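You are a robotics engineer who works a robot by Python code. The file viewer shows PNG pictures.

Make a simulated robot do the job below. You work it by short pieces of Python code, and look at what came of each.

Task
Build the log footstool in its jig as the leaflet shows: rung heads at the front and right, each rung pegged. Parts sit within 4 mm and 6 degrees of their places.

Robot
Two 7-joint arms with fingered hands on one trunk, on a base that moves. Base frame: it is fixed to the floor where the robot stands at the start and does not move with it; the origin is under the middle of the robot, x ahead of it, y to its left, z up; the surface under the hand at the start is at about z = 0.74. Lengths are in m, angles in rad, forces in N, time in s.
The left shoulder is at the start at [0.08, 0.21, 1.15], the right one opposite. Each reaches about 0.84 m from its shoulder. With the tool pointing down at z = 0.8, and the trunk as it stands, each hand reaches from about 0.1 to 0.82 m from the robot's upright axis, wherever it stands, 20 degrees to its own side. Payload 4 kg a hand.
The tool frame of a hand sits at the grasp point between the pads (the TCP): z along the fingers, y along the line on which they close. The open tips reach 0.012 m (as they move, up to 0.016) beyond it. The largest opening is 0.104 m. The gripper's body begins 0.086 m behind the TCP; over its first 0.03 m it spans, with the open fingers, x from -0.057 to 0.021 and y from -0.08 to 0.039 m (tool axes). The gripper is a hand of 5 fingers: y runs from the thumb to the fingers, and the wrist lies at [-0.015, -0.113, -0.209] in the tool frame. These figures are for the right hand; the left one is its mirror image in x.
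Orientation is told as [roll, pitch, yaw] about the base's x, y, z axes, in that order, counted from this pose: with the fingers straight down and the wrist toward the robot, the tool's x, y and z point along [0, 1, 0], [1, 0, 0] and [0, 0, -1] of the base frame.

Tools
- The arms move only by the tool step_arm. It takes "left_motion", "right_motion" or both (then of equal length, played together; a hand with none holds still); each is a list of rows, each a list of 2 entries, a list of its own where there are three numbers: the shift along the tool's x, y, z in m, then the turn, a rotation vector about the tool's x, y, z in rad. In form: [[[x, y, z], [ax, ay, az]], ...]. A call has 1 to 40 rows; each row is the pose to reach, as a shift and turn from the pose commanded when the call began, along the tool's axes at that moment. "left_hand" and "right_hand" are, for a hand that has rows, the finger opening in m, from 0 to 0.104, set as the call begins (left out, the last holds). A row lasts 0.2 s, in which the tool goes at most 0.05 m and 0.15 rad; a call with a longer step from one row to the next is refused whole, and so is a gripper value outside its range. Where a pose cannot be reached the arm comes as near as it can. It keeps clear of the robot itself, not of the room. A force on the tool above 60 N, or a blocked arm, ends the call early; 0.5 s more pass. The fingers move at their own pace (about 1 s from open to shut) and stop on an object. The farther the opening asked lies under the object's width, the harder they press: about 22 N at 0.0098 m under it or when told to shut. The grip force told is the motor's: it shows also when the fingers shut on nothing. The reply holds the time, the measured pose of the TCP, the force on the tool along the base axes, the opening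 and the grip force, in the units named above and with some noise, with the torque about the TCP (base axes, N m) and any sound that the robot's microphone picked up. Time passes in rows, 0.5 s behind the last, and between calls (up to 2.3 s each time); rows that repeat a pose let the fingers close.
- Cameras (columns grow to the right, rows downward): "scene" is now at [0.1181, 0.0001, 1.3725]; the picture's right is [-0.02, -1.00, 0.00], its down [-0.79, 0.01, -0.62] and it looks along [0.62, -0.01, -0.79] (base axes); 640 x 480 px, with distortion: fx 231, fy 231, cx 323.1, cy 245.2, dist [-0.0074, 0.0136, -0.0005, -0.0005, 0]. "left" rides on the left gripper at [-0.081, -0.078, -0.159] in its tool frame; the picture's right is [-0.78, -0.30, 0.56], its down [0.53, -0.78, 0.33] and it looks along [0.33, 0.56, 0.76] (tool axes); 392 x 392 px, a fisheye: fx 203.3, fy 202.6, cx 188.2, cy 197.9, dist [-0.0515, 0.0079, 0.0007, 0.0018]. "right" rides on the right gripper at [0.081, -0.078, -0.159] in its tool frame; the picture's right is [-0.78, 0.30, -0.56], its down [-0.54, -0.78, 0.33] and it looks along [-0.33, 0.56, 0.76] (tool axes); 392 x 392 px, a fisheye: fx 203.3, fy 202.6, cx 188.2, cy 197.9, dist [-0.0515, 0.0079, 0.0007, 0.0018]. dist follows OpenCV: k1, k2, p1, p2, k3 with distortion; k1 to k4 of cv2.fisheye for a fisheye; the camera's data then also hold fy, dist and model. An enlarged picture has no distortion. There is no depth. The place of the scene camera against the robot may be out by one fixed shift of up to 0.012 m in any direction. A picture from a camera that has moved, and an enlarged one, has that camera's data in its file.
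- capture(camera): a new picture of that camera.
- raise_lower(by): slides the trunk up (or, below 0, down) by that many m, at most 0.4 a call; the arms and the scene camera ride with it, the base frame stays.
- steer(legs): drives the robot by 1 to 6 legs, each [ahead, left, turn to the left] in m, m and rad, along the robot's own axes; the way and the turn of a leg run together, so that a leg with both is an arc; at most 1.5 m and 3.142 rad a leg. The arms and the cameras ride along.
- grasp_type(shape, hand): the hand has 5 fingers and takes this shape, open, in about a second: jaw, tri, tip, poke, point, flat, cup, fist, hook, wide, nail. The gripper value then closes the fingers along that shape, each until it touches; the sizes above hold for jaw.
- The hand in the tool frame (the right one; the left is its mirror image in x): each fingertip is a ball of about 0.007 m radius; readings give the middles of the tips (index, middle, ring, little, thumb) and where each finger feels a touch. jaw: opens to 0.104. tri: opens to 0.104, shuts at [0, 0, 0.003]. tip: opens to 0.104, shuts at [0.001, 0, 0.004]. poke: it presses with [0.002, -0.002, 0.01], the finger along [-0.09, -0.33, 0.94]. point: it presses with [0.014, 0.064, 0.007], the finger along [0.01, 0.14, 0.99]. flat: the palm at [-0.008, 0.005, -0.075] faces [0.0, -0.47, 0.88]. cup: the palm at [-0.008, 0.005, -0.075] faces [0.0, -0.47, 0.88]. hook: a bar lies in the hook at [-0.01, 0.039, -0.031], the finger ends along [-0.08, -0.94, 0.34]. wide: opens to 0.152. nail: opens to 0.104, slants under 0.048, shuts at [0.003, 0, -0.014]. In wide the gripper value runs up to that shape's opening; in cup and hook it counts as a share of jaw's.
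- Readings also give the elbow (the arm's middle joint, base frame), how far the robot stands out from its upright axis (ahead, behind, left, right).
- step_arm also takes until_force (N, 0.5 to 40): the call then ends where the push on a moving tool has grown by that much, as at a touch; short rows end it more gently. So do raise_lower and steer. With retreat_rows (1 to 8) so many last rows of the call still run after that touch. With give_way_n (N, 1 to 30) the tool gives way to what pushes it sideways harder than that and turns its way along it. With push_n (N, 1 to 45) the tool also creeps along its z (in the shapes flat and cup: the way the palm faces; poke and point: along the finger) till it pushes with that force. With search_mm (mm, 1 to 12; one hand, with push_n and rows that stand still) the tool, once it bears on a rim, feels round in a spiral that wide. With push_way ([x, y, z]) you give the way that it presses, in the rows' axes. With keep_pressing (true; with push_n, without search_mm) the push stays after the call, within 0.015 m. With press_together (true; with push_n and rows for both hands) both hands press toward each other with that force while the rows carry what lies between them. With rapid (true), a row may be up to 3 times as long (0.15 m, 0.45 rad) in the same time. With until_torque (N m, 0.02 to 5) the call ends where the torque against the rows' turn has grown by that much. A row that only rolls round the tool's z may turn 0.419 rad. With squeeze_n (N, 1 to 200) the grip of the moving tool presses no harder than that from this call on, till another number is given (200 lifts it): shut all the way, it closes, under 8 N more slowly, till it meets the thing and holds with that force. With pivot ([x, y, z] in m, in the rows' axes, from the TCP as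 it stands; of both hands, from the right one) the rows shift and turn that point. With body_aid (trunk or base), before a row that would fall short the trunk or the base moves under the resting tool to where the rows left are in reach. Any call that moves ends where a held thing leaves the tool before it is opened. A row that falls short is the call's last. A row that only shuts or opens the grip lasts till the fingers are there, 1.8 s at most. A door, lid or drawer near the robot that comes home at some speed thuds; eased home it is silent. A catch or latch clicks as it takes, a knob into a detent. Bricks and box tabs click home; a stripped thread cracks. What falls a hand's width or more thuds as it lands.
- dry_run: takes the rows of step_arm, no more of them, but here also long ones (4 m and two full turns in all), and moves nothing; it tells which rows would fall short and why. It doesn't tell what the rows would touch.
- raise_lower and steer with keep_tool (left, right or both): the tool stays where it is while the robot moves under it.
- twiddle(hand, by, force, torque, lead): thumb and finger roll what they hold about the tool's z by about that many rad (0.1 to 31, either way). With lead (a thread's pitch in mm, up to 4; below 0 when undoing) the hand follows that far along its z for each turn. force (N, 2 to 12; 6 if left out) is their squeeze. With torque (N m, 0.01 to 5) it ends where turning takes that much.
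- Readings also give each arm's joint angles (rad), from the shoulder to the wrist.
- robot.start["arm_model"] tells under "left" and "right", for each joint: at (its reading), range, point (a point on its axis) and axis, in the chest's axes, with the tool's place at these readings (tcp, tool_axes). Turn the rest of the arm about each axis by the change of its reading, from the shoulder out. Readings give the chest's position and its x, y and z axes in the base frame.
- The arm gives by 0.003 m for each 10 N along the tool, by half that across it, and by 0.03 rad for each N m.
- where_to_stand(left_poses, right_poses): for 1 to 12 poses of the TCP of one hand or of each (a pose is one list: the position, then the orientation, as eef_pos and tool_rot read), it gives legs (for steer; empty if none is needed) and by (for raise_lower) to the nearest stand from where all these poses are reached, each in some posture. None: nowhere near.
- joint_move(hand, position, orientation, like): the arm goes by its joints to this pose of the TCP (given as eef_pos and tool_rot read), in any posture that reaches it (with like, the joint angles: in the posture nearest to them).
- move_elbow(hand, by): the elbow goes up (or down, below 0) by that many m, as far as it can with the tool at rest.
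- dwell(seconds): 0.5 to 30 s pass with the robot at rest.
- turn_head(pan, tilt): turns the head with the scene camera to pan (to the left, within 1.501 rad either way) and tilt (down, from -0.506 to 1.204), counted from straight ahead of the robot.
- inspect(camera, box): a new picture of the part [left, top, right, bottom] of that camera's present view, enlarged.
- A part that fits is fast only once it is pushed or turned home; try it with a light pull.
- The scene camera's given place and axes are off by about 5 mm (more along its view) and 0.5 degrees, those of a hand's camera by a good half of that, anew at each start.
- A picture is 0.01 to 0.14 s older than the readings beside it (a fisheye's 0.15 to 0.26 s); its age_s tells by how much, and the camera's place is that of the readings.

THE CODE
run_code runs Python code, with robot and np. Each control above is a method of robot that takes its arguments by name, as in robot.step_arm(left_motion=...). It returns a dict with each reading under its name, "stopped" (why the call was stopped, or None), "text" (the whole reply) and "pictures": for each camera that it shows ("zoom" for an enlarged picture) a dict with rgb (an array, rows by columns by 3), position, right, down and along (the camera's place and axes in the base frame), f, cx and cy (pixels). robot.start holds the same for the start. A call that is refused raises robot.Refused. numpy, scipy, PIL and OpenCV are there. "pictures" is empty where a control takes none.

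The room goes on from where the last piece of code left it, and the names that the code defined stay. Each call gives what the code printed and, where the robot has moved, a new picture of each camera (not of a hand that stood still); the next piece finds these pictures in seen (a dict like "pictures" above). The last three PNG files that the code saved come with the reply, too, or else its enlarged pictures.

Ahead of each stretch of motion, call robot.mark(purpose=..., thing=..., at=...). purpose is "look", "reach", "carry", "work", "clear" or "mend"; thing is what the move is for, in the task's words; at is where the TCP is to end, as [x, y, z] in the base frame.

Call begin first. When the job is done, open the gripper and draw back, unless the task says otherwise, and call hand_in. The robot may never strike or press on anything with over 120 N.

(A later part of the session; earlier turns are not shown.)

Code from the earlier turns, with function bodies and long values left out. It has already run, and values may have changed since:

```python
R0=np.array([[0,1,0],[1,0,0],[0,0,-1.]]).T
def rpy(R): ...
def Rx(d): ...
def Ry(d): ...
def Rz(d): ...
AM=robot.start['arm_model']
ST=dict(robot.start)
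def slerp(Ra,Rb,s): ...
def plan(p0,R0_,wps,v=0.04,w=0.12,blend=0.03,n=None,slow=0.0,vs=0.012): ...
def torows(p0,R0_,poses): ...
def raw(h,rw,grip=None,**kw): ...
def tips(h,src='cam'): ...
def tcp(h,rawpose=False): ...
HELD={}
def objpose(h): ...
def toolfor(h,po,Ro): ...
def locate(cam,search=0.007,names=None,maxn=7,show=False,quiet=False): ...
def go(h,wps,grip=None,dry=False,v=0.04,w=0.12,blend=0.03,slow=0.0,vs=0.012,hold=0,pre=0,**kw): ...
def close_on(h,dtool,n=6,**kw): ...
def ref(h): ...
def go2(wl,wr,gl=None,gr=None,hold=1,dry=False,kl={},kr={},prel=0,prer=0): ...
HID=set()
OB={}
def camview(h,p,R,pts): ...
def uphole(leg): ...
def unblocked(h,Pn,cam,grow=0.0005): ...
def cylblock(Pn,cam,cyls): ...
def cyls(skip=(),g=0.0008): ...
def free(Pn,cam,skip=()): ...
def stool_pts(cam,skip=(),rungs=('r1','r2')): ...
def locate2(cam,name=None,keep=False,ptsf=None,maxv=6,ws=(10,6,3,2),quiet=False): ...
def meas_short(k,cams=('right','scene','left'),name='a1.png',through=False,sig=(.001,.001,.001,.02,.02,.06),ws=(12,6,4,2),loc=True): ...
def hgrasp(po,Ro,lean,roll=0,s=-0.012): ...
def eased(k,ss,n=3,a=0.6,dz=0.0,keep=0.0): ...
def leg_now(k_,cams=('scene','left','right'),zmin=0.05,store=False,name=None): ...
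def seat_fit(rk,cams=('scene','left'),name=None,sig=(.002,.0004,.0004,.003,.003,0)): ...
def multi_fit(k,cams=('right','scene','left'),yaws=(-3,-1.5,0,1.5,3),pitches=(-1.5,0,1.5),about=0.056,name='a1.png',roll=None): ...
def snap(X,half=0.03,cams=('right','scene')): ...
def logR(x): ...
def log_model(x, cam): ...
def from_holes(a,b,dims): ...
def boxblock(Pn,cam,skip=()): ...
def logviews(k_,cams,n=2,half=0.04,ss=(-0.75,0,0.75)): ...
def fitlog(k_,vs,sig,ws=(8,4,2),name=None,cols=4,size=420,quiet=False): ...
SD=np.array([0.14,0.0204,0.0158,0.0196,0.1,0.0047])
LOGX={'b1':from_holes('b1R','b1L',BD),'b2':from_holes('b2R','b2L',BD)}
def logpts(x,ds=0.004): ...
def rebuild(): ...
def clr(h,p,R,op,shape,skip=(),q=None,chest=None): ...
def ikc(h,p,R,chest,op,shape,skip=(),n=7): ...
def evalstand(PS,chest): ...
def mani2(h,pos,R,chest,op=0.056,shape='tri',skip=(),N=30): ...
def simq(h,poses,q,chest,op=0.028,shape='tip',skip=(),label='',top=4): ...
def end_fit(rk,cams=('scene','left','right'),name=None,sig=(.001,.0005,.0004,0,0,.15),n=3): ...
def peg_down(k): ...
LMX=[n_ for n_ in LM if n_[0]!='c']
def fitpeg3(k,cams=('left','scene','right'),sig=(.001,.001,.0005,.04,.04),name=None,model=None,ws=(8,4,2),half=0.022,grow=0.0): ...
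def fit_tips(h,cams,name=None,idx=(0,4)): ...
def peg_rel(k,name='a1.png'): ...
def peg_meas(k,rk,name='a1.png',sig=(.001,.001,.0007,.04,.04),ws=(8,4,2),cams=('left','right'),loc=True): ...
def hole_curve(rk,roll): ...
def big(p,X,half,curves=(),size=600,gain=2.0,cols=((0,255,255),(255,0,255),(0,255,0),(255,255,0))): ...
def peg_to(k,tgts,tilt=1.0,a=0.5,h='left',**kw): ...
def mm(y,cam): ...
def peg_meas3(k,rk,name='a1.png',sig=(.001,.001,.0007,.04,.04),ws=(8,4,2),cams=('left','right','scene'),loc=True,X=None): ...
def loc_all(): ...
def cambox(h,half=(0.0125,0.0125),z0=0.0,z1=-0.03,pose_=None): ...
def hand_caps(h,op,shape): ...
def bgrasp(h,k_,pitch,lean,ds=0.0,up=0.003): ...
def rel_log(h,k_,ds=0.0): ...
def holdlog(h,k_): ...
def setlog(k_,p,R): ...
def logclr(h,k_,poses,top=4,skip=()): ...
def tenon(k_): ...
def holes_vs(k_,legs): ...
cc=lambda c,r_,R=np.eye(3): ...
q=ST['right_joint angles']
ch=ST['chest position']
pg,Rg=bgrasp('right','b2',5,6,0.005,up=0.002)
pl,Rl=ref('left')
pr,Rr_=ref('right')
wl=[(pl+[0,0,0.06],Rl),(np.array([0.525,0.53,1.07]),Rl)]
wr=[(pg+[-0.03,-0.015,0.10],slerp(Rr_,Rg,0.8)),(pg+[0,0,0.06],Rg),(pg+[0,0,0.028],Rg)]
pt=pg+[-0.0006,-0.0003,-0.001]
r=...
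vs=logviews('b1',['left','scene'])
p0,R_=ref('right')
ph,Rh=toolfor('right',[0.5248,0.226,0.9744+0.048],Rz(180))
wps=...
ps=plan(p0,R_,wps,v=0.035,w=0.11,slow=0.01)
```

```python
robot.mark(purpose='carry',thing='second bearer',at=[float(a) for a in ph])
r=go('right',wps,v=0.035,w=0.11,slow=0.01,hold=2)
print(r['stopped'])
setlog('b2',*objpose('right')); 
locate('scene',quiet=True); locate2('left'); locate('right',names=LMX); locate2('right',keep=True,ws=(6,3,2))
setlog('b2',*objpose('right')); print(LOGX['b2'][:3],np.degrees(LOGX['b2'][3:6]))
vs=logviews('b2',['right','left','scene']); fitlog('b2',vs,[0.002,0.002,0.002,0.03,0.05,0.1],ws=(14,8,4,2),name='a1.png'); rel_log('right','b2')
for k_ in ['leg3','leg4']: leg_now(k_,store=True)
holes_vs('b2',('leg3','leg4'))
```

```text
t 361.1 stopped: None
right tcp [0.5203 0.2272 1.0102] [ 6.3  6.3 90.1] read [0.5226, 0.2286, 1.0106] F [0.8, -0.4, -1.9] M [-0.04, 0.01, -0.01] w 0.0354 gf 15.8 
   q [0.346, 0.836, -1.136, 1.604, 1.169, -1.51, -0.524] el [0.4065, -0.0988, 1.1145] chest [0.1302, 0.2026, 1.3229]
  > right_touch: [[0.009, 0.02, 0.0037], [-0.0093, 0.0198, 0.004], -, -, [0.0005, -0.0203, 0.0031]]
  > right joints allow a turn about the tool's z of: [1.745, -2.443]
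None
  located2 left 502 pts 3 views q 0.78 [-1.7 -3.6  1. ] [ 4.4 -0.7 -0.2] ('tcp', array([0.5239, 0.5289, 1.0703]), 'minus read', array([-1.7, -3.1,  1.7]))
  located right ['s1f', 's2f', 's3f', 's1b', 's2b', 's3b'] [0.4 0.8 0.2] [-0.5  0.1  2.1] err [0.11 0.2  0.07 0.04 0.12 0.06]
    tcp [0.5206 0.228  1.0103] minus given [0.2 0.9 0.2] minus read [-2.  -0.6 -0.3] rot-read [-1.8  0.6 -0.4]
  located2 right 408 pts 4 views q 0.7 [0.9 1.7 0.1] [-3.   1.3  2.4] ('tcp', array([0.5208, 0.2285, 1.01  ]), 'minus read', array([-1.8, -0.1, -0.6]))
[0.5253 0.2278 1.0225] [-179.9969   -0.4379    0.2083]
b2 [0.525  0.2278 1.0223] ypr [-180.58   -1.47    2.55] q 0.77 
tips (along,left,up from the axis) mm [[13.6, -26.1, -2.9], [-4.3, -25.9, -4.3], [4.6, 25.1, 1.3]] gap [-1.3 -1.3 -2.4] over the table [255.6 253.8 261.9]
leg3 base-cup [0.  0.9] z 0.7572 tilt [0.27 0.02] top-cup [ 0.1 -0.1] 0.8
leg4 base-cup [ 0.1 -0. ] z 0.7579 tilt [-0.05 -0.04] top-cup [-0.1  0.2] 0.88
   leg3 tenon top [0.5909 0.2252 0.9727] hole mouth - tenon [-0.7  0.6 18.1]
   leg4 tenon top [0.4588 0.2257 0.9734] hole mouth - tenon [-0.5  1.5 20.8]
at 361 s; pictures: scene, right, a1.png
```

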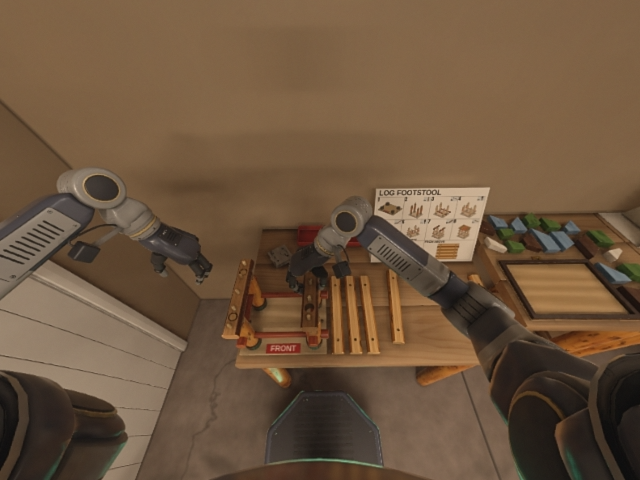

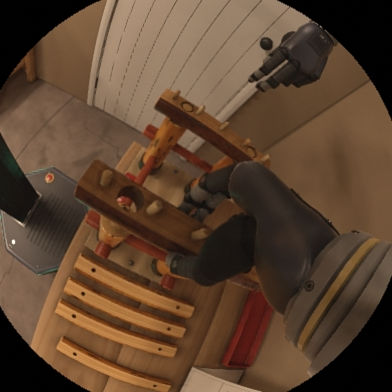

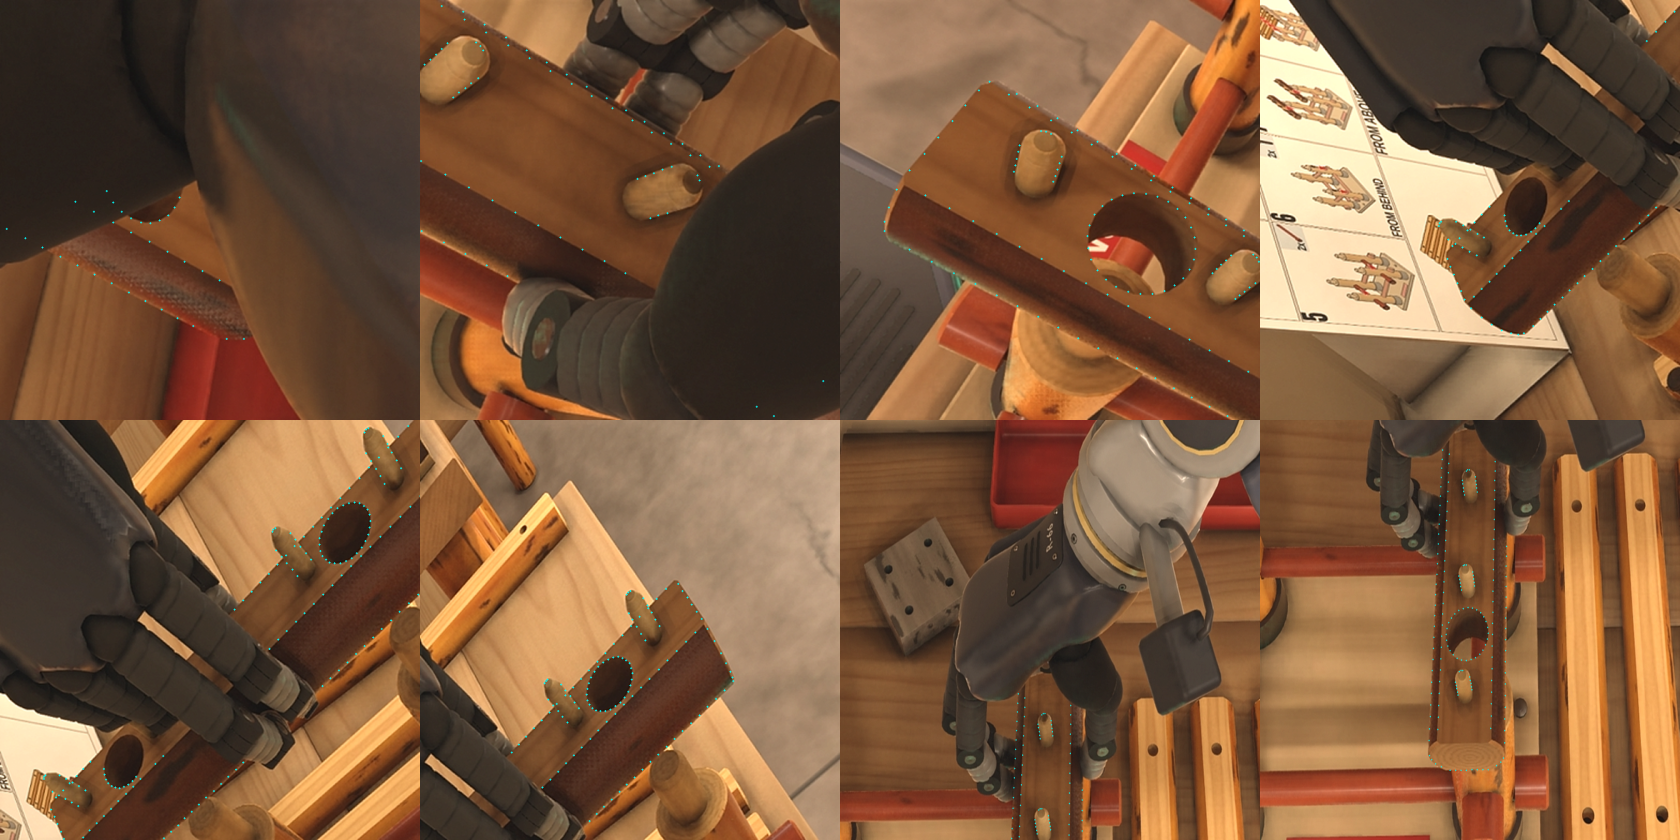

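```python
holdlog('right','b2')
mid=(tenon('leg3')+tenon('leg4'))/2; Ro=Rz(179.85)
pa,Ra=toolfor('right',[mid[0],mid[1],0.9744+0.036],Ro); pb,_=toolfor('right',[mid[0],mid[1],0.9744-0.005],Ro)
print(tcp('right')[0]-ref('right')[0])
robot.mark(purpose='carry',thing='second bearer',at=[float(a) for a in pb+[0,0,0.005]])
r=go('right',[(pa,Ra),(pb,Ra)],v=0.005,w=0.02,blend=0.004,hold=1,until_force=9)
print(r['stopped'])
setlog('b2',*objpose('right')); 
locate('scene',quiet=True); locate2('left'); locate('right',names=LMX); locate2('right',keep=True,ws=(6,3,2))
setlog('b2',*objpose('right')); print(LOGX['b2'][:3],np.degrees(LOGX['b2'][3:6]))
vs=logviews('b2',['right','left','scene']); fitlog('b2',vs,[0.002,0.002,0.002,0.03,0.05,0.1],ws=(14,8,4,2),name='a1.png'); rel_log('right','b2'); holes_vs('b2',('leg3','leg4'))
vs=logviews('b1',['left','right','scene']); fitlog('b1',vs,[0.002,0.002,0.002,0.02,0.02,0.03],name='a2.png'); holes_vs('b1',('leg2','leg1'))
```

```text
[0.001  0.0005 0.0014]
t 363.7 stopped: None
right tcp [0.5214 0.2274 0.9637] [ 4.9  3.6 90.6] read [0.5235, 0.2292, 0.9627] F [-0.5, -0.6, 7.5] M [-0.01, 0.02, 0.01] w 0.0352 gf 16.0 
   q [0.414, 0.728, -1.204, 1.56, 1.117, -1.395, -0.661] el [0.379, -0.1029, 1.092] chest [0.1294, 0.2018, 1.3218]
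  > right_touch: [[0.0082, 0.0206, 0.0036], [-0.0095, 0.0198, 0.0039], -, -, [0.0002, -0.0211, 0.0031]]
  > right joints allow a turn about the tool's z of: [2.094, -2.443]
None
  located2 left 418 pts 3 views q 0.74 [-1.7  2.1 -0.2] [-5.8 -2.8 -1.2] ('tcp', array([0.5232, 0.5311, 1.0677]), 'minus read', array([-1.6, -0.4, -0.5]))
  located right ['s1f', 's2f', 's3f', 's1b', 's2b', 's3b'] [ 0.8  1.1 -1. ] [-2.8  0.3  0.2] err [0.06 0.27 0.18 0.05 0.04 0.03]
    tcp [0.5221 0.228  0.9624] minus given [ 0.7  0.6 -1.2] minus read [-1.4 -1.2 -0.3] rot-read [-5.5  3.1  0.7]
  located2 right 402 pts 5 views q 0.66 [ 0.3  0.1 -1.2] [-0.1 -0.5 -0.3] ('tcp', array([0.5217, 0.2275, 0.9626]), 'minus read', array([-1.8, -1.7, -0.1]))
[0.5256 0.2262 0.9749] [179.8912   0.0083  -0.2519]
b2 [0.5261 0.2266 0.9742] ypr [180.64   0.02   0.75] q 0.7 
tips (along,left,up from the axis) mm [[14.2, -24.4, -1.8], [-4.2, -25.8, -3.1], [4.8, 24.7, 1.7]] gap [-3.1 -1.5 -2.7] over the table [209.1 207.7 213.2]
   leg3 tenon top [0.5909 0.2252 0.9727] hole mouth - tenon [  1.2   1.7 -28.3]
   leg4 tenon top [0.4588 0.2257 0.9734] hole mouth - tenon [  1.4  -0.2 -29.1]
b1 [0.5246 0.4246 0.9751] ypr [ 0.2  -0.08  0.74] q 0.7 
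   leg2 tenon top [0.4587 0.4253 0.9729] hole mouth - tenon [ -0.2  -0.6 -27.7]
   leg1 tenon top [0.5898 0.4238 0.9733] hole mouth - tenon [  0.7   1.4 -28. ]
at 364 s; pictures: scene, right, a1.png, a2.png
```

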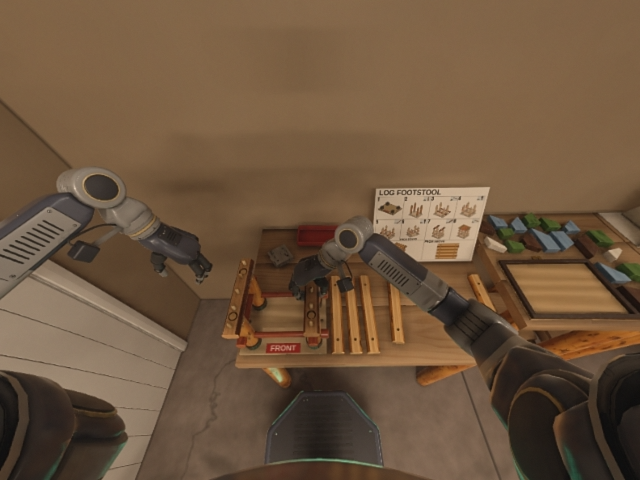

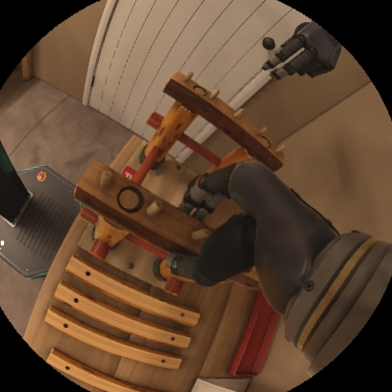

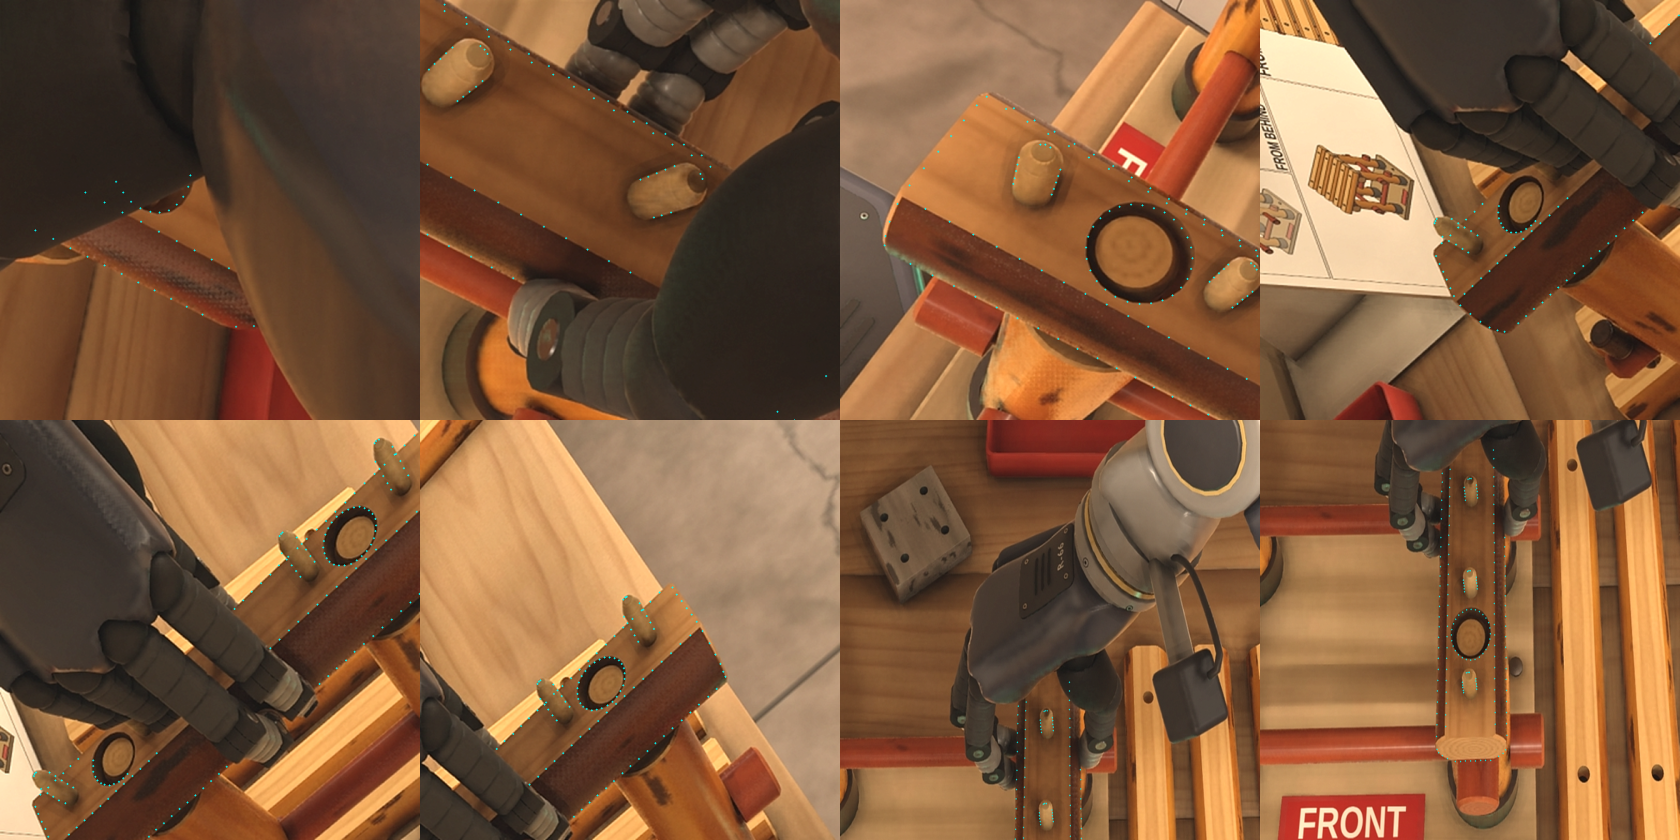

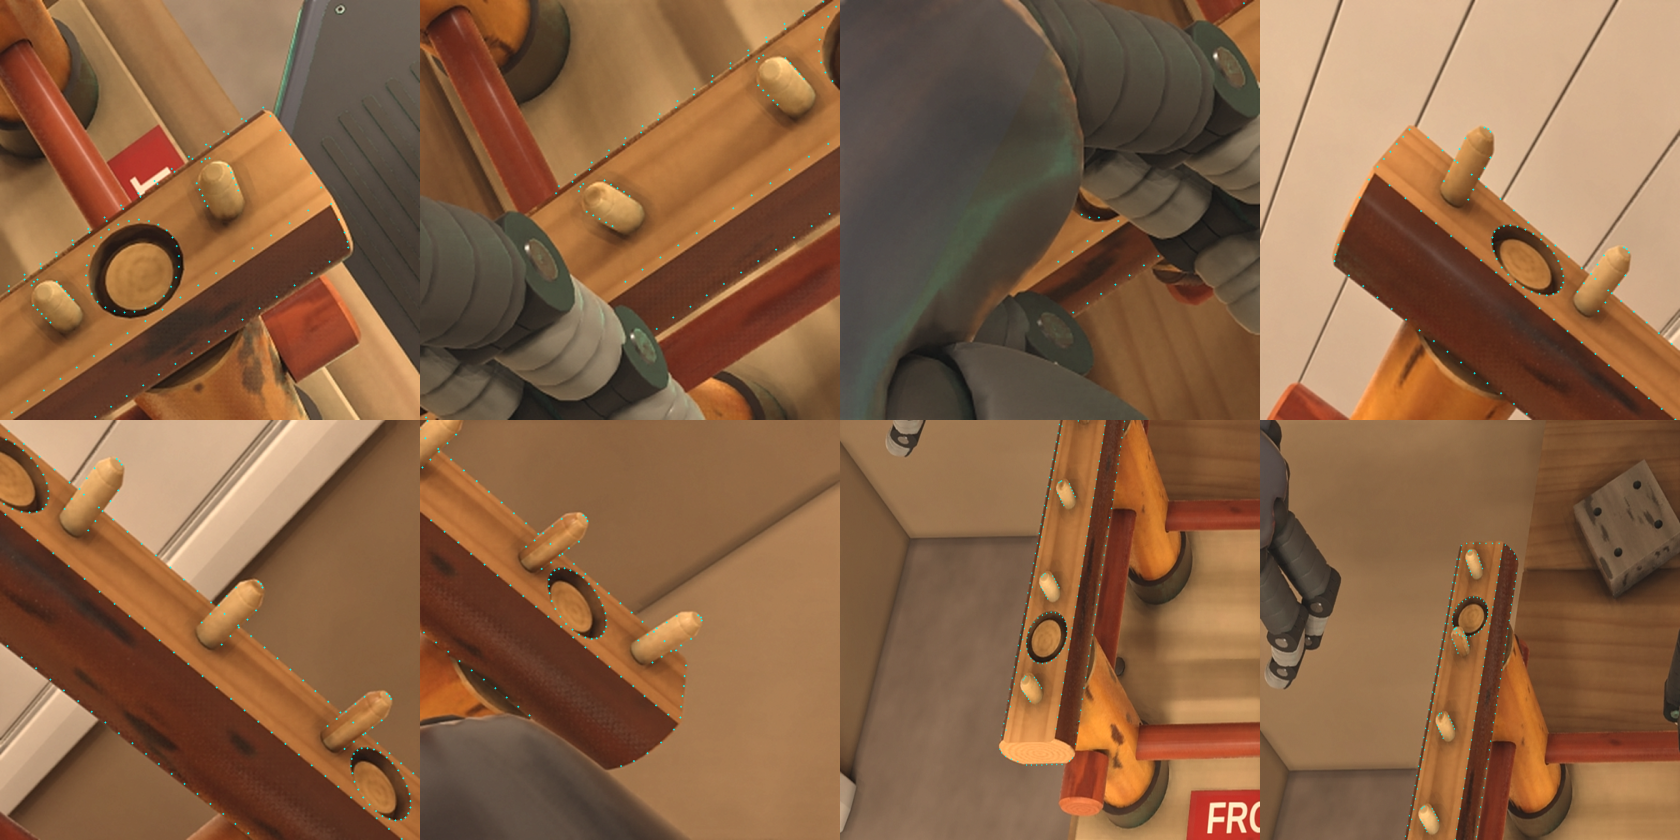

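```python
print(AM['right']['range'])
for k_ in ['s1','s2','s3','s4','s5']: print(k_,LOGX[k_][:3],np.degrees(LOGX[k_][3:6]))
print(ST['right_fingertips'], ST['chest position'])
```

```text
[[-1.8675, 1.8675], [-1.15192, 2.16421], [-2.56563, 2.56563], [0.03491, 2.56563], [-2.86234, 2.86234], [-2.00713, 2.00713], [-3.00197, 3.00197]]
s1 [0.5597 0.1485 0.761 ] [-0.0122  0.      0.    ]
s2 [0.5597 0.0915 0.761 ] [-0.0351  0.      0.    ]
s3 [0.5597 0.0346 0.7611] [-0.0288  0.      0.    ]
s4 [ 0.5884 -0.0664  0.761 ] [-6.4304  0.      0.    ]
s5 [ 0.5573 -0.3983  0.761 ] [-0.047  0.     0.   ]
[[0.0095, 0.0235, 0.0046], [-0.0089, 0.025, 0.0043], [-0.0246, -0.0035, -0.0651], [-0.0371, -0.0062, -0.0699], [0.0002, -0.0257, 0.0028]] [0.1294, 0.2018, 1.3218]
at 364 s; pictures: none, as the robot has not moved
```

```python
TIPC=np.array([[0.0094,0.0245,0.004],[-0.009,0.0248,0.0041],[0.0,-0.0256,0.0028]])
def srel(pitch,lean=0.0,ds=0.0,low=0.0085,sgn=1):
    """tool pose in the frame of a slat that lies along x (origin: middle of its top); fingers on the +y side (sgn=1)"""
    R=Rz(90*sgn)@Ry(pitch)@Rx(lean)@R0; T=TIPC@R.T; H,dc=SD[3],SD[2]
    z=-H+low-T[:,2].min(); f=T[:2].mean(0); t=T[2]; mid=(f+t)/2
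    dy=-mid[1]-((f[2]+z+dc)**2-(t[2]+z+dc)**2)/(2*(f[1]-t[1]))
    return np.array([ds-mid[0],dy,z]),R
def sgrasp(k_,pitch,lean=0.0,ds=0.0,low=0.0085,sgn=1):
    p,R=srel(pitch,lean,ds,low,sgn); x=LOGX[k_]; return x[:3]+logR(x)@p,logR(x)@R
SEATZ=0.9748+SD[3]
def splace(i,pitch,lean=0.0,ds=0.0,low=0.0085,dz=0.0,sgn=1):
    p,R=srel(pitch,lean,ds,low,sgn); Q=Rz(-90*sgn); return np.array([0.5252+0.046*i,0.3254,SEATZ+dz])+Q@p,Q@R
for pitch in (-6,-8,-10,-12):
    p,R=srel(pitch); T=p+TIPC@R.T+[0,0,SD[2]]; print(pitch,p.round(4),'angles',np.degrees(np.arctan2(T[:,2],np.abs(T[:,1]))).round(1),'dist',(np.hypot(T[:,1],T[:,2])*1000).round(1))
for pitch in (-8,):
  PS={k_:('right',*sgrasp(k_,pitch),(k_,'table','s1','s2','s3')) for k_ in ['s4','s3','s1','s5']}
  PS['s5m']=('right',*sgrasp('s5',pitch,sgn=-1),('s5','table'))
  for i in (2,0,-1,-2): PS['p%d'%i]=('right',*splace(i,pitch),('b1','b2'))
  for chest in [(0.13,0.2,1.322),(0.13,0.2,1.26),(0.08,0.2,1.322),(0.08,0.2,1.26),(0.08,0.28,1.26),(0.13,0.28,1.3),(0.03,0.2,1.26),(0.08,0.1,1.26),(0.13,0.1,1.26),(0.13,0.0,1.26)]:
    evalstand(PS,np.array(chest))
for i in (2,0,-2):
    p,R=splace(i,-8,dz=0.03); p0,R_=ref('right'); pg,Rg=sgrasp('s3',-8)
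    rw=torows(p0,R_,[(p0+[0,0,0.08],R_),(pg+[0,0,0.25],Rg),(pg,Rg),(pg+[0,0,0.25],Rg),(p+[0,0,0.02],R),(p-[0,0,0.03],R)])
    print(i,[l for l in robot.dry_run(right_motion=rw)['text'].split('\n') if 'fingertips' not in l])
```

```text
-6 [ 0.0001 -0.0004 -0.0056] angles [19.7 19.4 10.4] dist [25.9 26.2 26. ]
-8 [ 0.0001 -0.0009 -0.0048] angles [23.7 23.3 10.3] dist [26.1 26.4 26.3]
-10 [ 0.0001 -0.0014 -0.0039] angles [27.5 27.1 10.2] dist [26.4 26.7 26.5]
-12 [ 0.0001 -0.002  -0.003 ] angles [31.4 31.  10.1] dist [26.7 27.  26.9]
[0.13  0.2   1.322] s4:0.49/q4=0.5 s3:0.68/q4=0.8 s1:0.85/q4=0.9 s5:X143/q4=0.0 s5m:0.59/q4=0.6 p2:0.47/q4=1.4 p0:0.33/q4=1.6 p-1:0.29/q4=1.7 p-2:0.15/q4=1.7
[0.13 0.2  1.26] s4:0.70/q4=0.8 s3:0.69/q4=1.1 s1:0.90/q4=1.1 s5:X128/q4=0.0 s5m:0.68/q4=0.9 p2:0.43/q4=1.4 p0:0.25/q4=1.7 p-1:0.03/q4=1.7 p-2:0.07/q4=1.8
[0.08  0.2   1.322] s4:X14/q4=0.0 s3:0.49/q4=0.5 s1:0.57/q4=0.6 s5:X157/q4=0.0 s5m:0.22/q4=0.3 p2:0.60/q4=1.2 p0:0.39/q4=1.5 p-1:0.29/q4=1.6 p-2:0.24/q4=1.7
[0.08 0.2  1.26] s4:0.51/q4=0.5 s3:0.66/q4=0.9 s1:0.87/q4=0.9 s5:X144/q4=0.0 s5m:0.64/q4=0.7 p2:0.46/q4=1.3 p0:0.26/q4=1.5 p-1:0.30/q4=1.7 p-2:0.06/q4=1.7
[0.08 0.28 1.26] s4:X2/q4=0.0 s3:0.60/q4=0.7 s1:0.78/q4=0.9 s5:X167/q4=0.0 s5m:0.18/q4=0.2 p2:0.44/q4=1.5 p0:0.23/q4=1.8 p-1:0.21/q4=1.9 p-2:0.46/q4=2.0
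[0.13 0.28 1.3 ] s4:0.25/q4=0.3 s3:0.73/q4=0.8 s1:0.64/q4=1.0 s5:X160/q4=0.0 s5m:0.31/q4=0.3 p2:0.42/q4=1.6 p0:0.48/q4=1.9 p-1:0.18/q4=2.0 p-2:0.18/q4=2.0
[0.03 0.2  1.26] s4:X20/q4=0.0 s3:0.48/q4=0.5 s1:0.56/q4=0.6 s5:X161/q4=0.0 s5m:0.25/q4=0.3 p2:0.59/q4=1.1 p0:0.39/q4=1.4 p-1:0.27/q4=1.5 p-2:0.19/q4=1.6
[0.08 0.1  1.26] s4:0.74/q4=0.8 s3:0.79/q4=0.9 s1:0.79/q4=0.8 s5:X101/q4=0.0 s5m:0.74/q4=0.9 p2:0.61/q4=0.8 p0:0.40/q4=1.1 p-1:0.29/q4=1.2 p-2:0.18/q4=1.3
[0.13 0.1  1.26] s4:0.72/q4=1.0 s3:0.80/q4=1.1 s1:1.03/q4=1.1 s5:X75/q4=0.0 s5m:0.73/q4=1.2 p2:0.45/q4=1.0 p0:0.23/q4=1.2 p-1:0.17/q4=1.3 p-2:0.21/q4=1.4
[0.13 0.   1.26] s4:0.74/q4=1.1 s3:0.94/q4=1.1 s1:0.82/q4=0.9 s5:0.34/q4=0.4 s5m:0.54/q4=1.3 p2:0.19/q4=0.2 p0:0.44/q4=0.6 p-1:0.37/q4=0.8 p-2:0.28/q4=0.8
2 ['every row is in reach']
0 ['every row is in reach']
-2 ['every row is in reach']
at 364 s; pictures: scene
```

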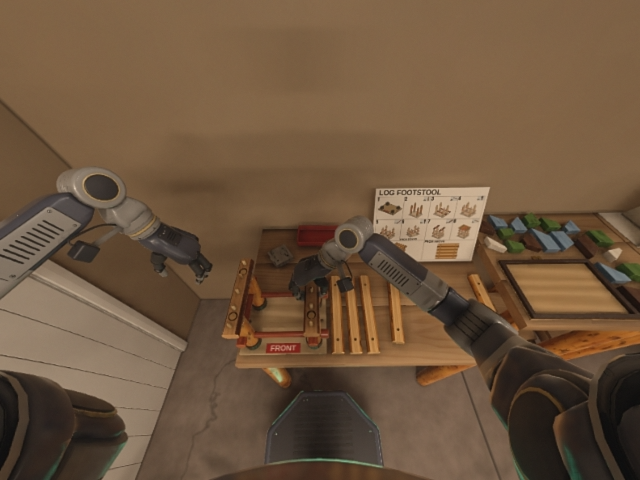

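```python
def dry(h,ps,step=1):
    p0,R_=ref(h); ps=ps[::step]+[ps[-1]]
    return [l[:400] for l in robot.dry_run(**{h+'_motion':torows(p0,R_,ps[-40:])})['text'].split('\n') if 'fingertips' not in l]
def pickpath(k_,p0,R_,pitch,sgn=1,ds=0.0,lean=0.0,hov=0.028):
    pg,Rg=sgrasp(k_,pitch,lean,ds,sgn=sgn)
    up=p0+[0,0,0.05]; side=np.array([0.5*(p0[0]+pg[0]),min(0.10,pg[1]+0.12),1.04])
    return [(up,R_),(side,slerp(R_,Rg,0.75)),(pg+[0,-0.015 if k_=='s1' else 0,0.14],Rg),(pg+[0,0,0.06],Rg),(pg+[0,0,hov],Rg)]
def carrypath(p0,R_,ph,Rh,k_):
    y=min(p0[1],0.10) if k_!='s5' else -0.2
    return [(p0+[0,-0.004 if k_=='s1' else 0,0.025],R_),(np.array([p0[0],min(p0[1],0.11) if k_!='s5' else -0.33,0.86 if k_!='s5' else 0.9]),R_),(np.array([p0[0],y,1.045]),slerp(R_,Rh,0.12 if k_!='s5' else 0.45)),(np.array([ph[0],0.25,1.06]),slerp(R_,Rh,0.85)),(ph+[0,0,0.022],Rh),(ph,Rh)]
rebuild(); ch=ST['chest position']; q=np.array(ST['right_joint angles']); p0,R_=ref('right'); PIT=-9
for k_,i in zip(['s4','s3','s2','s1','s5'],(2,1,0,-1,-2)):
    sgn=-1 if k_=='s5' else 1; pg,Rg=sgrasp(k_,PIT,sgn=sgn)
    ps=plan(p0,R_,pickpath(k_,p0,R_,PIT,sgn,hov=0.0)); q=simq('right',ps,q,ch,0.048,'tri',(k_,),'pick '+k_,5)
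    ph,Rh=splace(i,PIT,sgn=sgn,dz=0.035); ps=plan(pg,Rg,carrypath(pg,Rg,ph,Rh,k_)); q=simq('right',ps,q,ch,0.036,'tri',(k_,),'   carry',4)
    x=LOGX[k_]; HELD['right']=(Rg.T@(x[:3]-pg),Rg.T@logR(x)); logclr('right',k_,ps[1:],5)
    p0,R_=splace(i,PIT,sgn=sgn); q=simq('right',[(p0,R_)],q,ch,0.036,'tri',(k_,),'   seat',4)
    xx=x.copy(); xx[:6]=[0.5252+0.046*i,0.3254,SEATZ,np.pi/2,0,0]; OB[k_]=logpts(xx)
rebuild()
```

```text
pick s4 17 rows err 0.0001 margin 0.35 q [ 0.77  0.69 -0.98  0.49  1.48 -1.33 -2.08] el [ 0.33 -0.15  1.08] [(0, 'table', 'thumbtip', 16), (2, 'b2', 'tip0', 0), (29, 'leg3', 'curl3', 0), (35, 'leg4', 'tip0', 0), (37, 's3', 'finger0', 16)]
   carry 21 rows err 0.0002 margin 0.33 q [-0.27  0.84 -1.03  1.42 -0.05 -1.61  1.21] el [0.42 0.03 1.11] [(12, 'table', 'thumbtip', 0), (45, 's3', 'finger0', 0), (53, 'b2', 'thumbtip', 16), (72, 'leg3', 'thumbtip', 15)]
  held part [(np.float64(21.6), 'b1', 19), (np.float64(22.1), 'b2', 19), (np.float64(36.5), 'leg1', 19), (np.float64(37.1), 'leg3', 19), (np.float64(39.2), 'table', 0)]
   seat 1 rows err 0.0 margin 0.47 q [-0.26  0.79 -1.06  1.37 -0.09 -1.53  1.25] el [0.41 0.03 1.1 ] [(57, 'b2', 'curl3', 0), (68, 'b1', 'tip0', 0), (70, 'leg3', 'curl3', 0), (79, 'leg1', 'thumbtip', 0)]
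pick s3 21 rows err 0.0001 margin 0.39 q [ 0.82  0.57 -1.24  0.81  1.48 -1.22 -1.89] el [ 0.3  -0.14  1.07] [(1, 's2', 'tip0', 20), (1, 'table', 'thumbtip', 20), (6, 's4', 'thumbtip', 0), (30, 'b2', 'thumbtip', 5), (49, 's1', 'finger0', 20)]
   carry 22 rows err 0.0001 margin 0.25 q [-0.27  0.8  -1.09  1.54 -0.07 -1.73  1.28] el [0.41 0.03 1.11] [(12, 's2', 'tip0', 0), (12, 'table', 'thumbtip', 0), (24, 's4', 'tip0', 21), (52, 'b2', 'thumbtip', 16)]
  held part [(np.float64(20.2), 's4', 20), (np.float64(21.6), 'b1', 20), (np.float64(22.1), 'b2', 20), (np.float64(30.1), 's2', 0), (np.float64(36.5), 'leg1', 20)]
   seat 1 rows err 0.0 margin 0.36 q [-0.26  0.74 -1.13  1.49 -0.12 -1.64  1.32] el [0.4  0.02 1.09] [(-4, 's4', 'tip0', 0), (57, 'b2', 'curl3', 0), (68, 'b1', 'tip0', 0), (71, 'leg3', 'curl3', 0)]
pick s2 21 rows err 0.0001 margin 0.28 q [ 0.75  0.57 -1.36  0.87  1.55 -1.08 -1.77] el [ 0.31 -0.13  1.07] [(0, 'table', 'thumbtip', 20), (1, 's1', 'tip0', 20), (1, 's4', 'tip0', 0), (6, 's3', 'thumbtip', 0), (32, 'b2', 'thumbtip', 5)]
   carry 22 rows err 0.0001 margin 0.14 q [-0.3   0.76 -1.15  1.64 -0.1  -1.84  1.35] el [0.4  0.03 1.1 ] [(12, 's1', 'tip0', 0), (12, 'table', 'thumbtip', 0), (24, 's3', 'tip0', 21), (39, 'r1', 'finger1', 1)]
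  held part [(np.float64(20.2), 's3', 20), (np.float64(21.7), 'b1', 20), (np.float64(22.1), 'b2', 20), (np.float64(30.1), 's1', 0), (np.float64(38.4), 'table', 0)]
   seat 1 rows err 0.0 margin 0.26 q [-0.28  0.7  -1.2   1.59 -0.15 -1.75  1.39] el [0.39 0.02 1.09] [(-4, 's3', 'tip0', 0), (33, 's4', 'finger0', 0), (58, 'b2', 'curl3', 0), (68, 'b1', 'tip0', 0)]
pick s1 21 rows err 0.0001 margin 0.16 q [ 0.62  0.6  -1.44  0.88  1.63 -0.94 -1.67] el [ 0.33 -0.12  1.07] [(-1, 'r1', 'finger1', 18), (0, 'plate', 'tip1', 20), (0, 'table', 'thumbtip', 20), (1, 's3', 'tip0', 0), (6, 's2', 'thumbtip', 0)]
   carry 22 rows err 0.0001 margin 0.02 q [-0.36  0.73 -1.2   1.72 -0.14 -1.95  1.42] el [0.4  0.04 1.09] [(-1, 'r1', 'finger1', 0), (12, 'table', 'thumbtip', 0), (13, 'cBR', 'finger1', 0), (13, 'plate', 'tip0', 0)]
  held part [(np.float64(20.2), 's2', 20), (np.float64(21.7), 'b1', 20), (np.float64(22.2), 'b2', 20), (np.float64(29.1), 'r1', 0), (np.float64(29.7), 'r2', 0)]
   seat 1 rows err 0.0 margin 0.15 q [-0.33  0.66 -1.25  1.67 -0.18 -1.86  1.46] el [0.38 0.03 1.08] [(-4, 's2', 'tip0', 0), (33, 's3', 'finger0', 0), (58, 'b2', 'curl3', 0), (68, 'b1', 'tip0', 0)]
pick s5 27 rows err 0.017 margin 0.0 q [ 0.76  0.53 -0.32  0.62 -0.74 -0.88  1.53] el [ 0.3  -0.11  1.05] [(0, 'table', 'thumbtip', 26), (1, 's2', 'tip0', 0), (6, 's1', 'thumbtip', 0), (35, 'b2', 'thumbtip', 4), (36, 's3', 'finger0', 0)]
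   carry 27 rows err 0.0319 margin 0.0 q [-1.24  0.37 -0.11  1.78 -0.77 -1.83  1.02] el [0.24 0.07 1.03] [(12, 'table', 'thumbtip', 0), (24, 's1', 'tip0', 26), (51, 'b2', 'thumbtip', 21), (54, 's2', 'finger0', 26)]
  held part [(np.float64(20.2), 's1', 25), (np.float64(21.7), 'b1', 25), (np.float64(22.1), 'b2', 25), (np.float64(36.4), 'leg4', 25), (np.float64(36.9), 'leg2', 25)]
   seat 1 rows err 0.0 margin 0.27 q [-1.24  0.3  -0.1   1.73 -0.76 -1.74  1.1 ] el [0.23 0.06 1.03] [(-4, 's1', 'tip0', 0), (33, 's2', 'finger0', 0), (59, 'b2', 'curl3', 0), (68, 'b1', 'tip0', 0)]
at 364 s; pictures: scene
```

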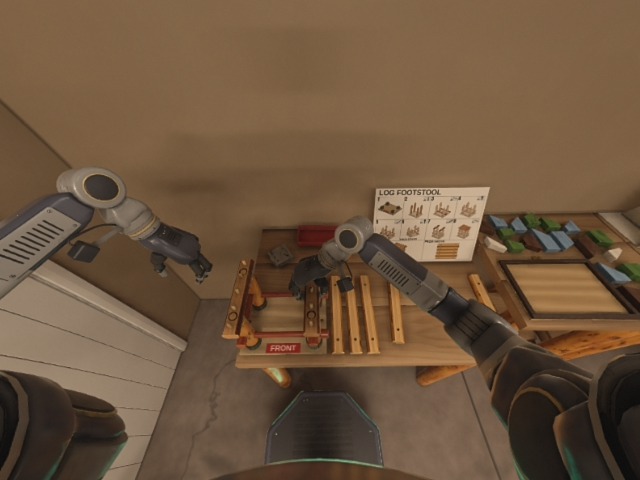

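```python
p0,R_=ref('right'); pg,Rg=sgrasp('s4',PIT); pc=tcp('right')[0]
wps=[(pc+[0,0,0.002],R_),(pc+[0,0,0.06],R_),(np.array([0.55,0.10,1.03]),slerp(R_,Rg,0.5)),(pg+[0,0,0.13],Rg),(pg+[0,0,0.06],Rg),(pg+[0,0,0.026],Rg)]
ps=plan(p0,R_,wps,v=0.035); simq('right',ps,ST['right_joint angles'],ch,0.052,'tri',(),'pick',5); print(dry('right',ps+[(pg,Rg)]))
robot.mark(purpose='clear',thing='second bearer',at=[float(a) for a in pc+[0,0,0.06]])
rw=torows(p0,R_,[(pc+[0,0,0.0005],R_)]*2+plan(pc+[0,0,0.0005],R_,wps[1:],v=0.035)); rw+=[rw[-1]]*2
robot.mark(purpose='reach',thing='first slat',at=[float(a) for a in pg])
r=raw('right',rw,0.052); print(r['stopped'])
locate('scene',quiet=True); locate('right',names=LMX)
vs=logviews('s4',['right','scene']); fitlog('s4',vs,[0.002,0.002,0.0003,0.02,0,0],name='a1.png'); pg,Rg=sgrasp('s4',PIT); print(tcp('right')[0],ref('right')[0],pg); rel_log('right','s4')
```

```text
pick 17 rows err 0.0001 margin 0.4 q [ 0.85  0.68 -1.01  0.65  1.44 -1.37 -1.97] el [ 0.31 -0.16  1.08] [(5, 'b2', 'curl3', 0), (16, 's4', 'thumbtip', 16), (25, 'table', 'thumbtip', 16), (29, 'leg3', 'curl3', 0), (38, 'leg4', 'tip0', 0)]
['every row is in reach']
t 368.0 stopped: None
right tcp [ 0.5886 -0.067   0.7848] [ 0.1 -9.2 83.7] read [0.5876, -0.0636, 0.7823] F [0.5, 0.1, 0.5] M [-0.01, 0.01, -0.02] w 0.052 gf 0.0 
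   q [0.866, 0.658, -0.988, 0.677, 1.408, -1.382, -1.972] el [0.3101, -0.1507, 1.0794] chest [0.1306, 0.202, 1.3227]
  > right joints allow a turn about the tool's z of: [4.538, -1.047]
None
  located right ['s4f', 's3f', 's2f', 's1f', 's1b'] [-1.3  2.4 -0.9] [1.3 0.7 1. ] err [0.04 0.08 0.04 0.01 0.01]
    tcp [ 0.587  -0.0643  0.784 ] minus given [-1.5  2.7 -0.8] minus read [-0.6 -0.7  1.7] rot-read [ 0.5  3.2 -0.3]
s4 [ 0.5884 -0.0663  0.761 ] ypr [-6.37  0.    0.  ] q 0.81 
[ 0.587  -0.0643  0.784 ] [ 0.5898 -0.066   0.784 ] [ 0.5884 -0.0674  0.7567]
tips (along,left,up from the axis) mm [[-10.4, 34.8, 39.6], [7.1, 35.1, 40.0], [-1.9, -31.1, 30.7]] gap [25.3 25.8 16.3] over the table [36.6 37.  27.7]
at 368 s; pictures: scene, right, a1.png
```

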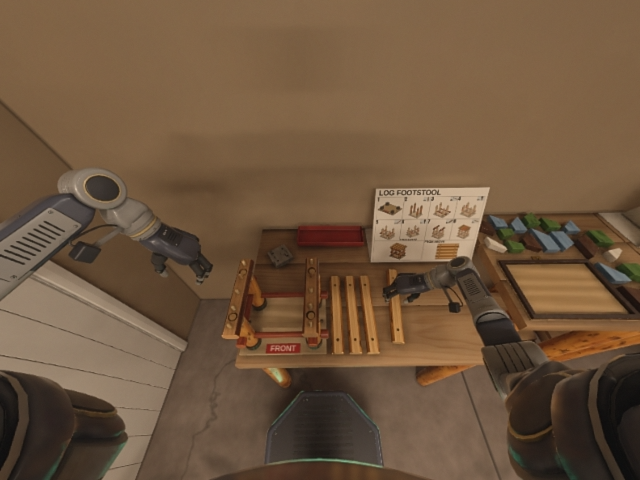

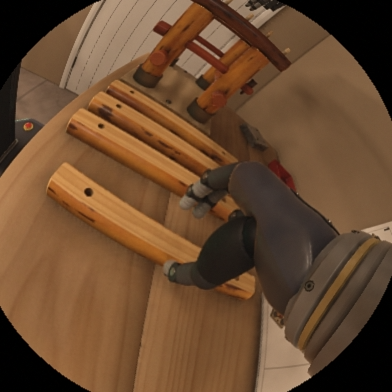

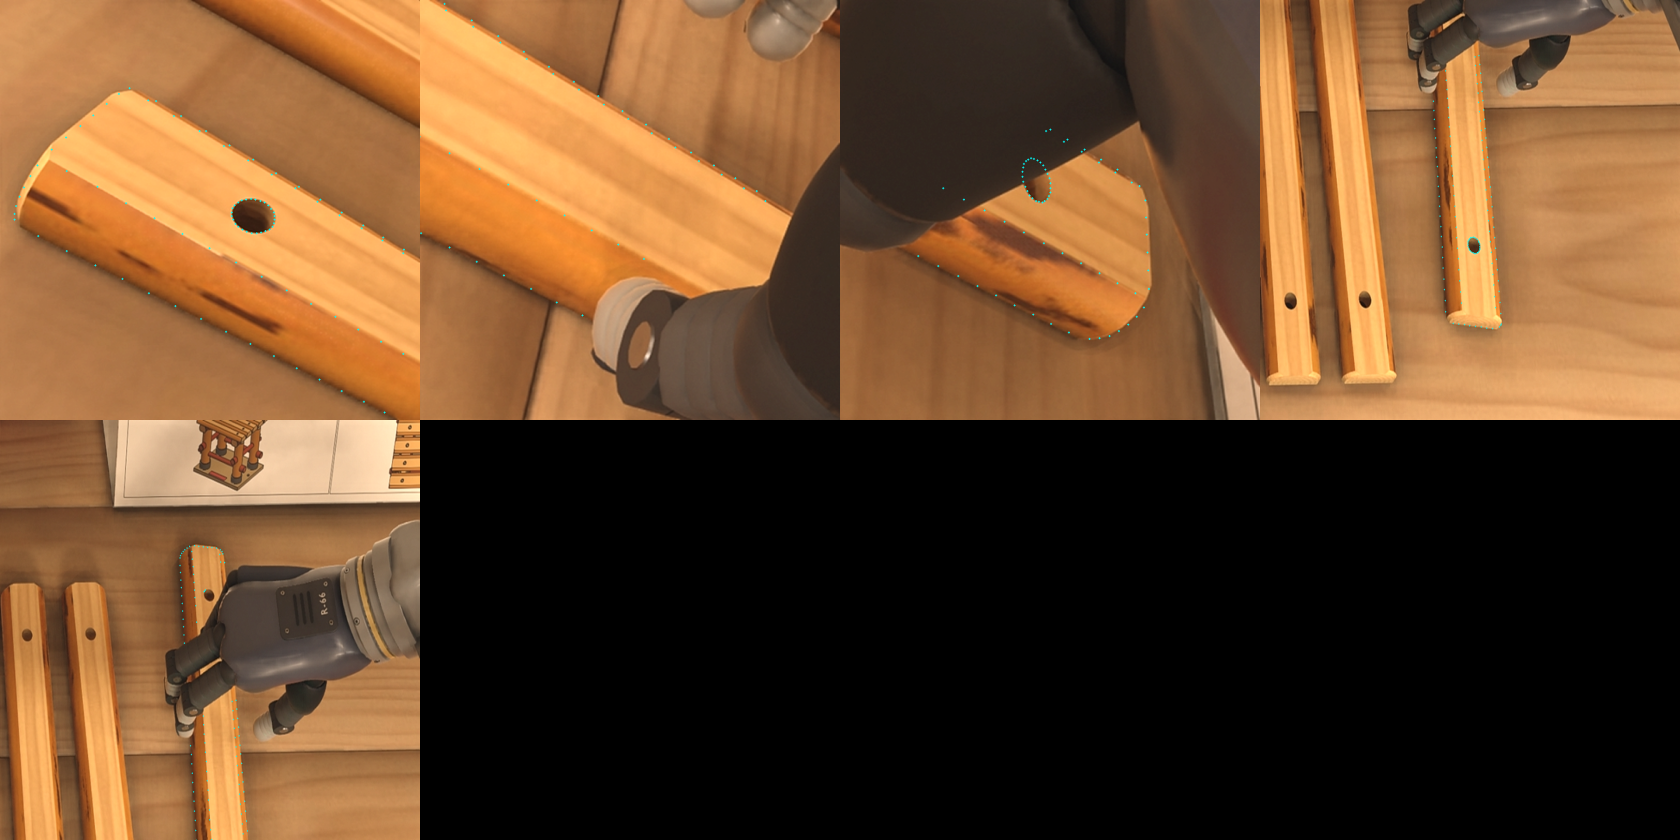

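```python
def aim(h,p,f=0.5): return np.array(p)-f*(tcp(h)[0]-ref(h)[0])
r=go('right',[(aim('right',pg)+[0,0,-0.0005],Rg)],v=0.01,hold=1,until_force=3)
locate('scene',quiet=True); locate('right',names=LMX); d=rel_log('right','s4'); print(tcp('right')[0]-pg)
off=(d[0,1]+d[1,1])/2+d[2,1]; low=tips('right')[4,2]-0.007-0.7412
if abs(off)<0.006 and low<0.002:
    r=close_on('right',[0,0,0],n=3,squeeze_n=12)
    HID.update(['s4f','s4b'])
    locate('scene',quiet=True); locate('right',names=LMX)
    vs=logviews('s4',['right','scene']); fitlog('s4',vs,[0.002,0.002,0.0005,0.02,0.005,0.04],name='a1.png'); rel_log('right','s4')
```

```text
t 369.9 stopped: stopped in row 5 (right hand): the force on the tool changed by as much as was asked; the commanded pose now lies on the row's line, as far along as the tool got
right tcp [ 0.5885 -0.0689  0.7591] [ 0.  -9.2 83.8] read [0.5913, -0.0679, 0.7576] F [-0.7, 0.8, 0.5] M [0.0, 0.0, -0.05] w 0.052 gf 0.1 
   q [0.773, 0.686, -0.944, 0.503, 1.449, -1.34, -2.08] el [0.3267, -0.1457, 1.0817] chest [0.1308, 0.2018, 1.3227]
  > right joints allow a turn about the tool's z of: [4.363, -0.349]
  > stopped in row 5 (right hand): the force on the tool changed by as much as was asked; the commanded pose now lies on the row's line, as far along as the tool got
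  located right ['s4f', 's3f', 's2f', 's1f', 's1b'] [ 0.8  1.3 -0.6] [-1.3  0.8 -2. ] err [0.04 0.05 0.07 0.11 0.03]
    tcp [ 0.5893 -0.0679  0.7583] minus given [ 0.8  1.  -0.8] minus read [-2.   0.   0.7] rot-read [ 0.4  2.4 -1.7]
tips (along,left,up from the axis) mm [[-7.7, 31.5, 13.9], [9.8, 31.8, 14.3], [0.7, -34.4, 5.1]] gap [7.  7.4 7.4] over the table [10.9 11.3  2.1]
[ 0.001  -0.0004  0.0017]
at 370 s; pictures: scene, right, 8066_zoom.png, 8067_zoom.png, 8069_zoom.png
```

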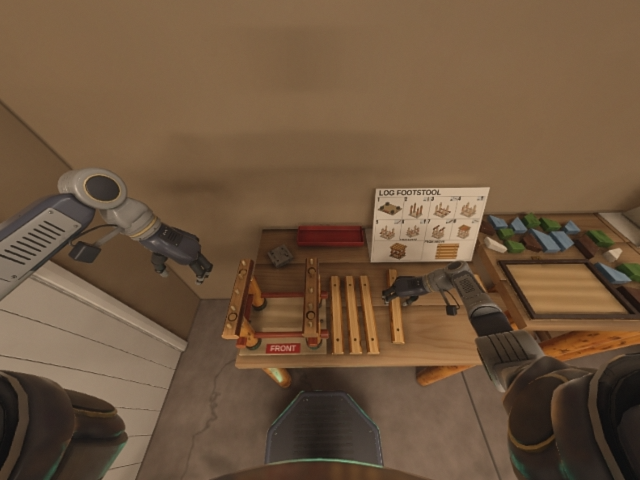

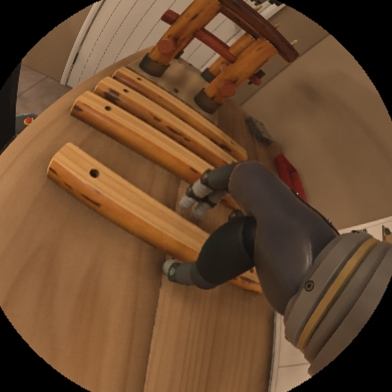

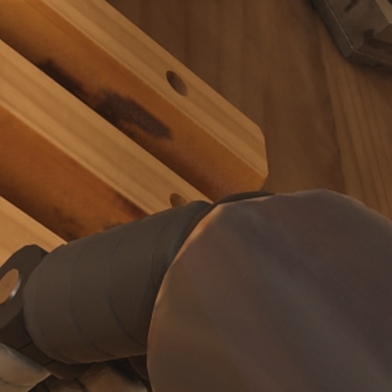

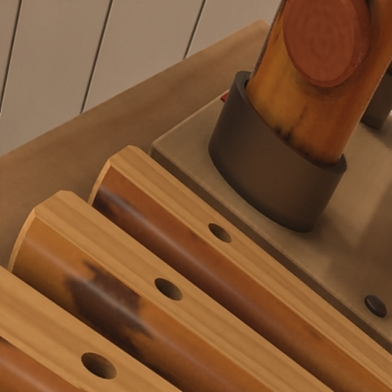

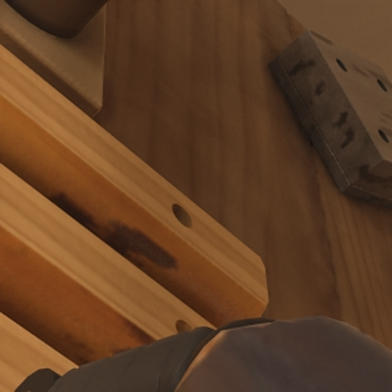

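```python
p0,R_=ref('right')
r=close_on('right',R_.T@np.array([0,0,-0.0012]),n=3,squeeze_n=12)
HID.update(['s4f','s4b'])
locate('scene',quiet=True); locate('right',names=LMX)
vs=logviews('s4',['right','scene']); fitlog('s4',vs,[0.002,0.002,0.0005,0.02,0.005,0.04],name='a1.png'); rel_log('right','s4'); print(ST['right_fingertips'])
```

```text
t 370.9 stopped: None
right tcp [ 0.5891 -0.0678  0.758 ] [ 0.  -9.1 83.8] read [0.5913, -0.0676, 0.7576] F [-0.6, -0.6, 3.1] M [-0.05, 0.01, 0.02] w 0.0335 gf 4.2 
   q [0.768, 0.688, -0.942, 0.494, 1.45, -1.339, -2.086] el [0.3312, -0.1428, 1.0833] chest [0.1305, 0.2022, 1.3227]
  > right_touch: [[0.0086, 0.0171, 0.0067], -, -, -, [0.0027, -0.0272, 0.0087]]
  > right joints allow a turn about the tool's z of: [4.363, -0.349]
  located right ['s3f', 's2f', 's1f', 's1b'] [ 0.8 -0.1  0.1] [-0.6  0.9 -0.2] err [0.06 0.09 0.03 0.01]
    tcp [ 0.5897 -0.068   0.7579] minus given [ 0.6 -0.2 -0.1] minus read [-1.6 -0.4  0.3] rot-read [-1.   2.  -0.6]
s4 [ 0.5883 -0.0677  0.7613] ypr [-6.46  0.13 -0.06] q 0.83 
tips (along,left,up from the axis) mm [[-7.8, 22.6, 11.6], [9.0, 22.8, 12.3], [1.5, -27.1, 5.4]] gap [-2.  -1.5  0.3] over the table [8.9 9.6 2.8]
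[[0.0092, 0.0224, 0.0044], [-0.0076, 0.0226, 0.0037], [-0.0243, -0.0072, -0.0549], [-0.0358, -0.0073, -0.0624], [0.0001, -0.0277, 0.0026]]
at 371 s; pictures: scene, right, a1.png
```

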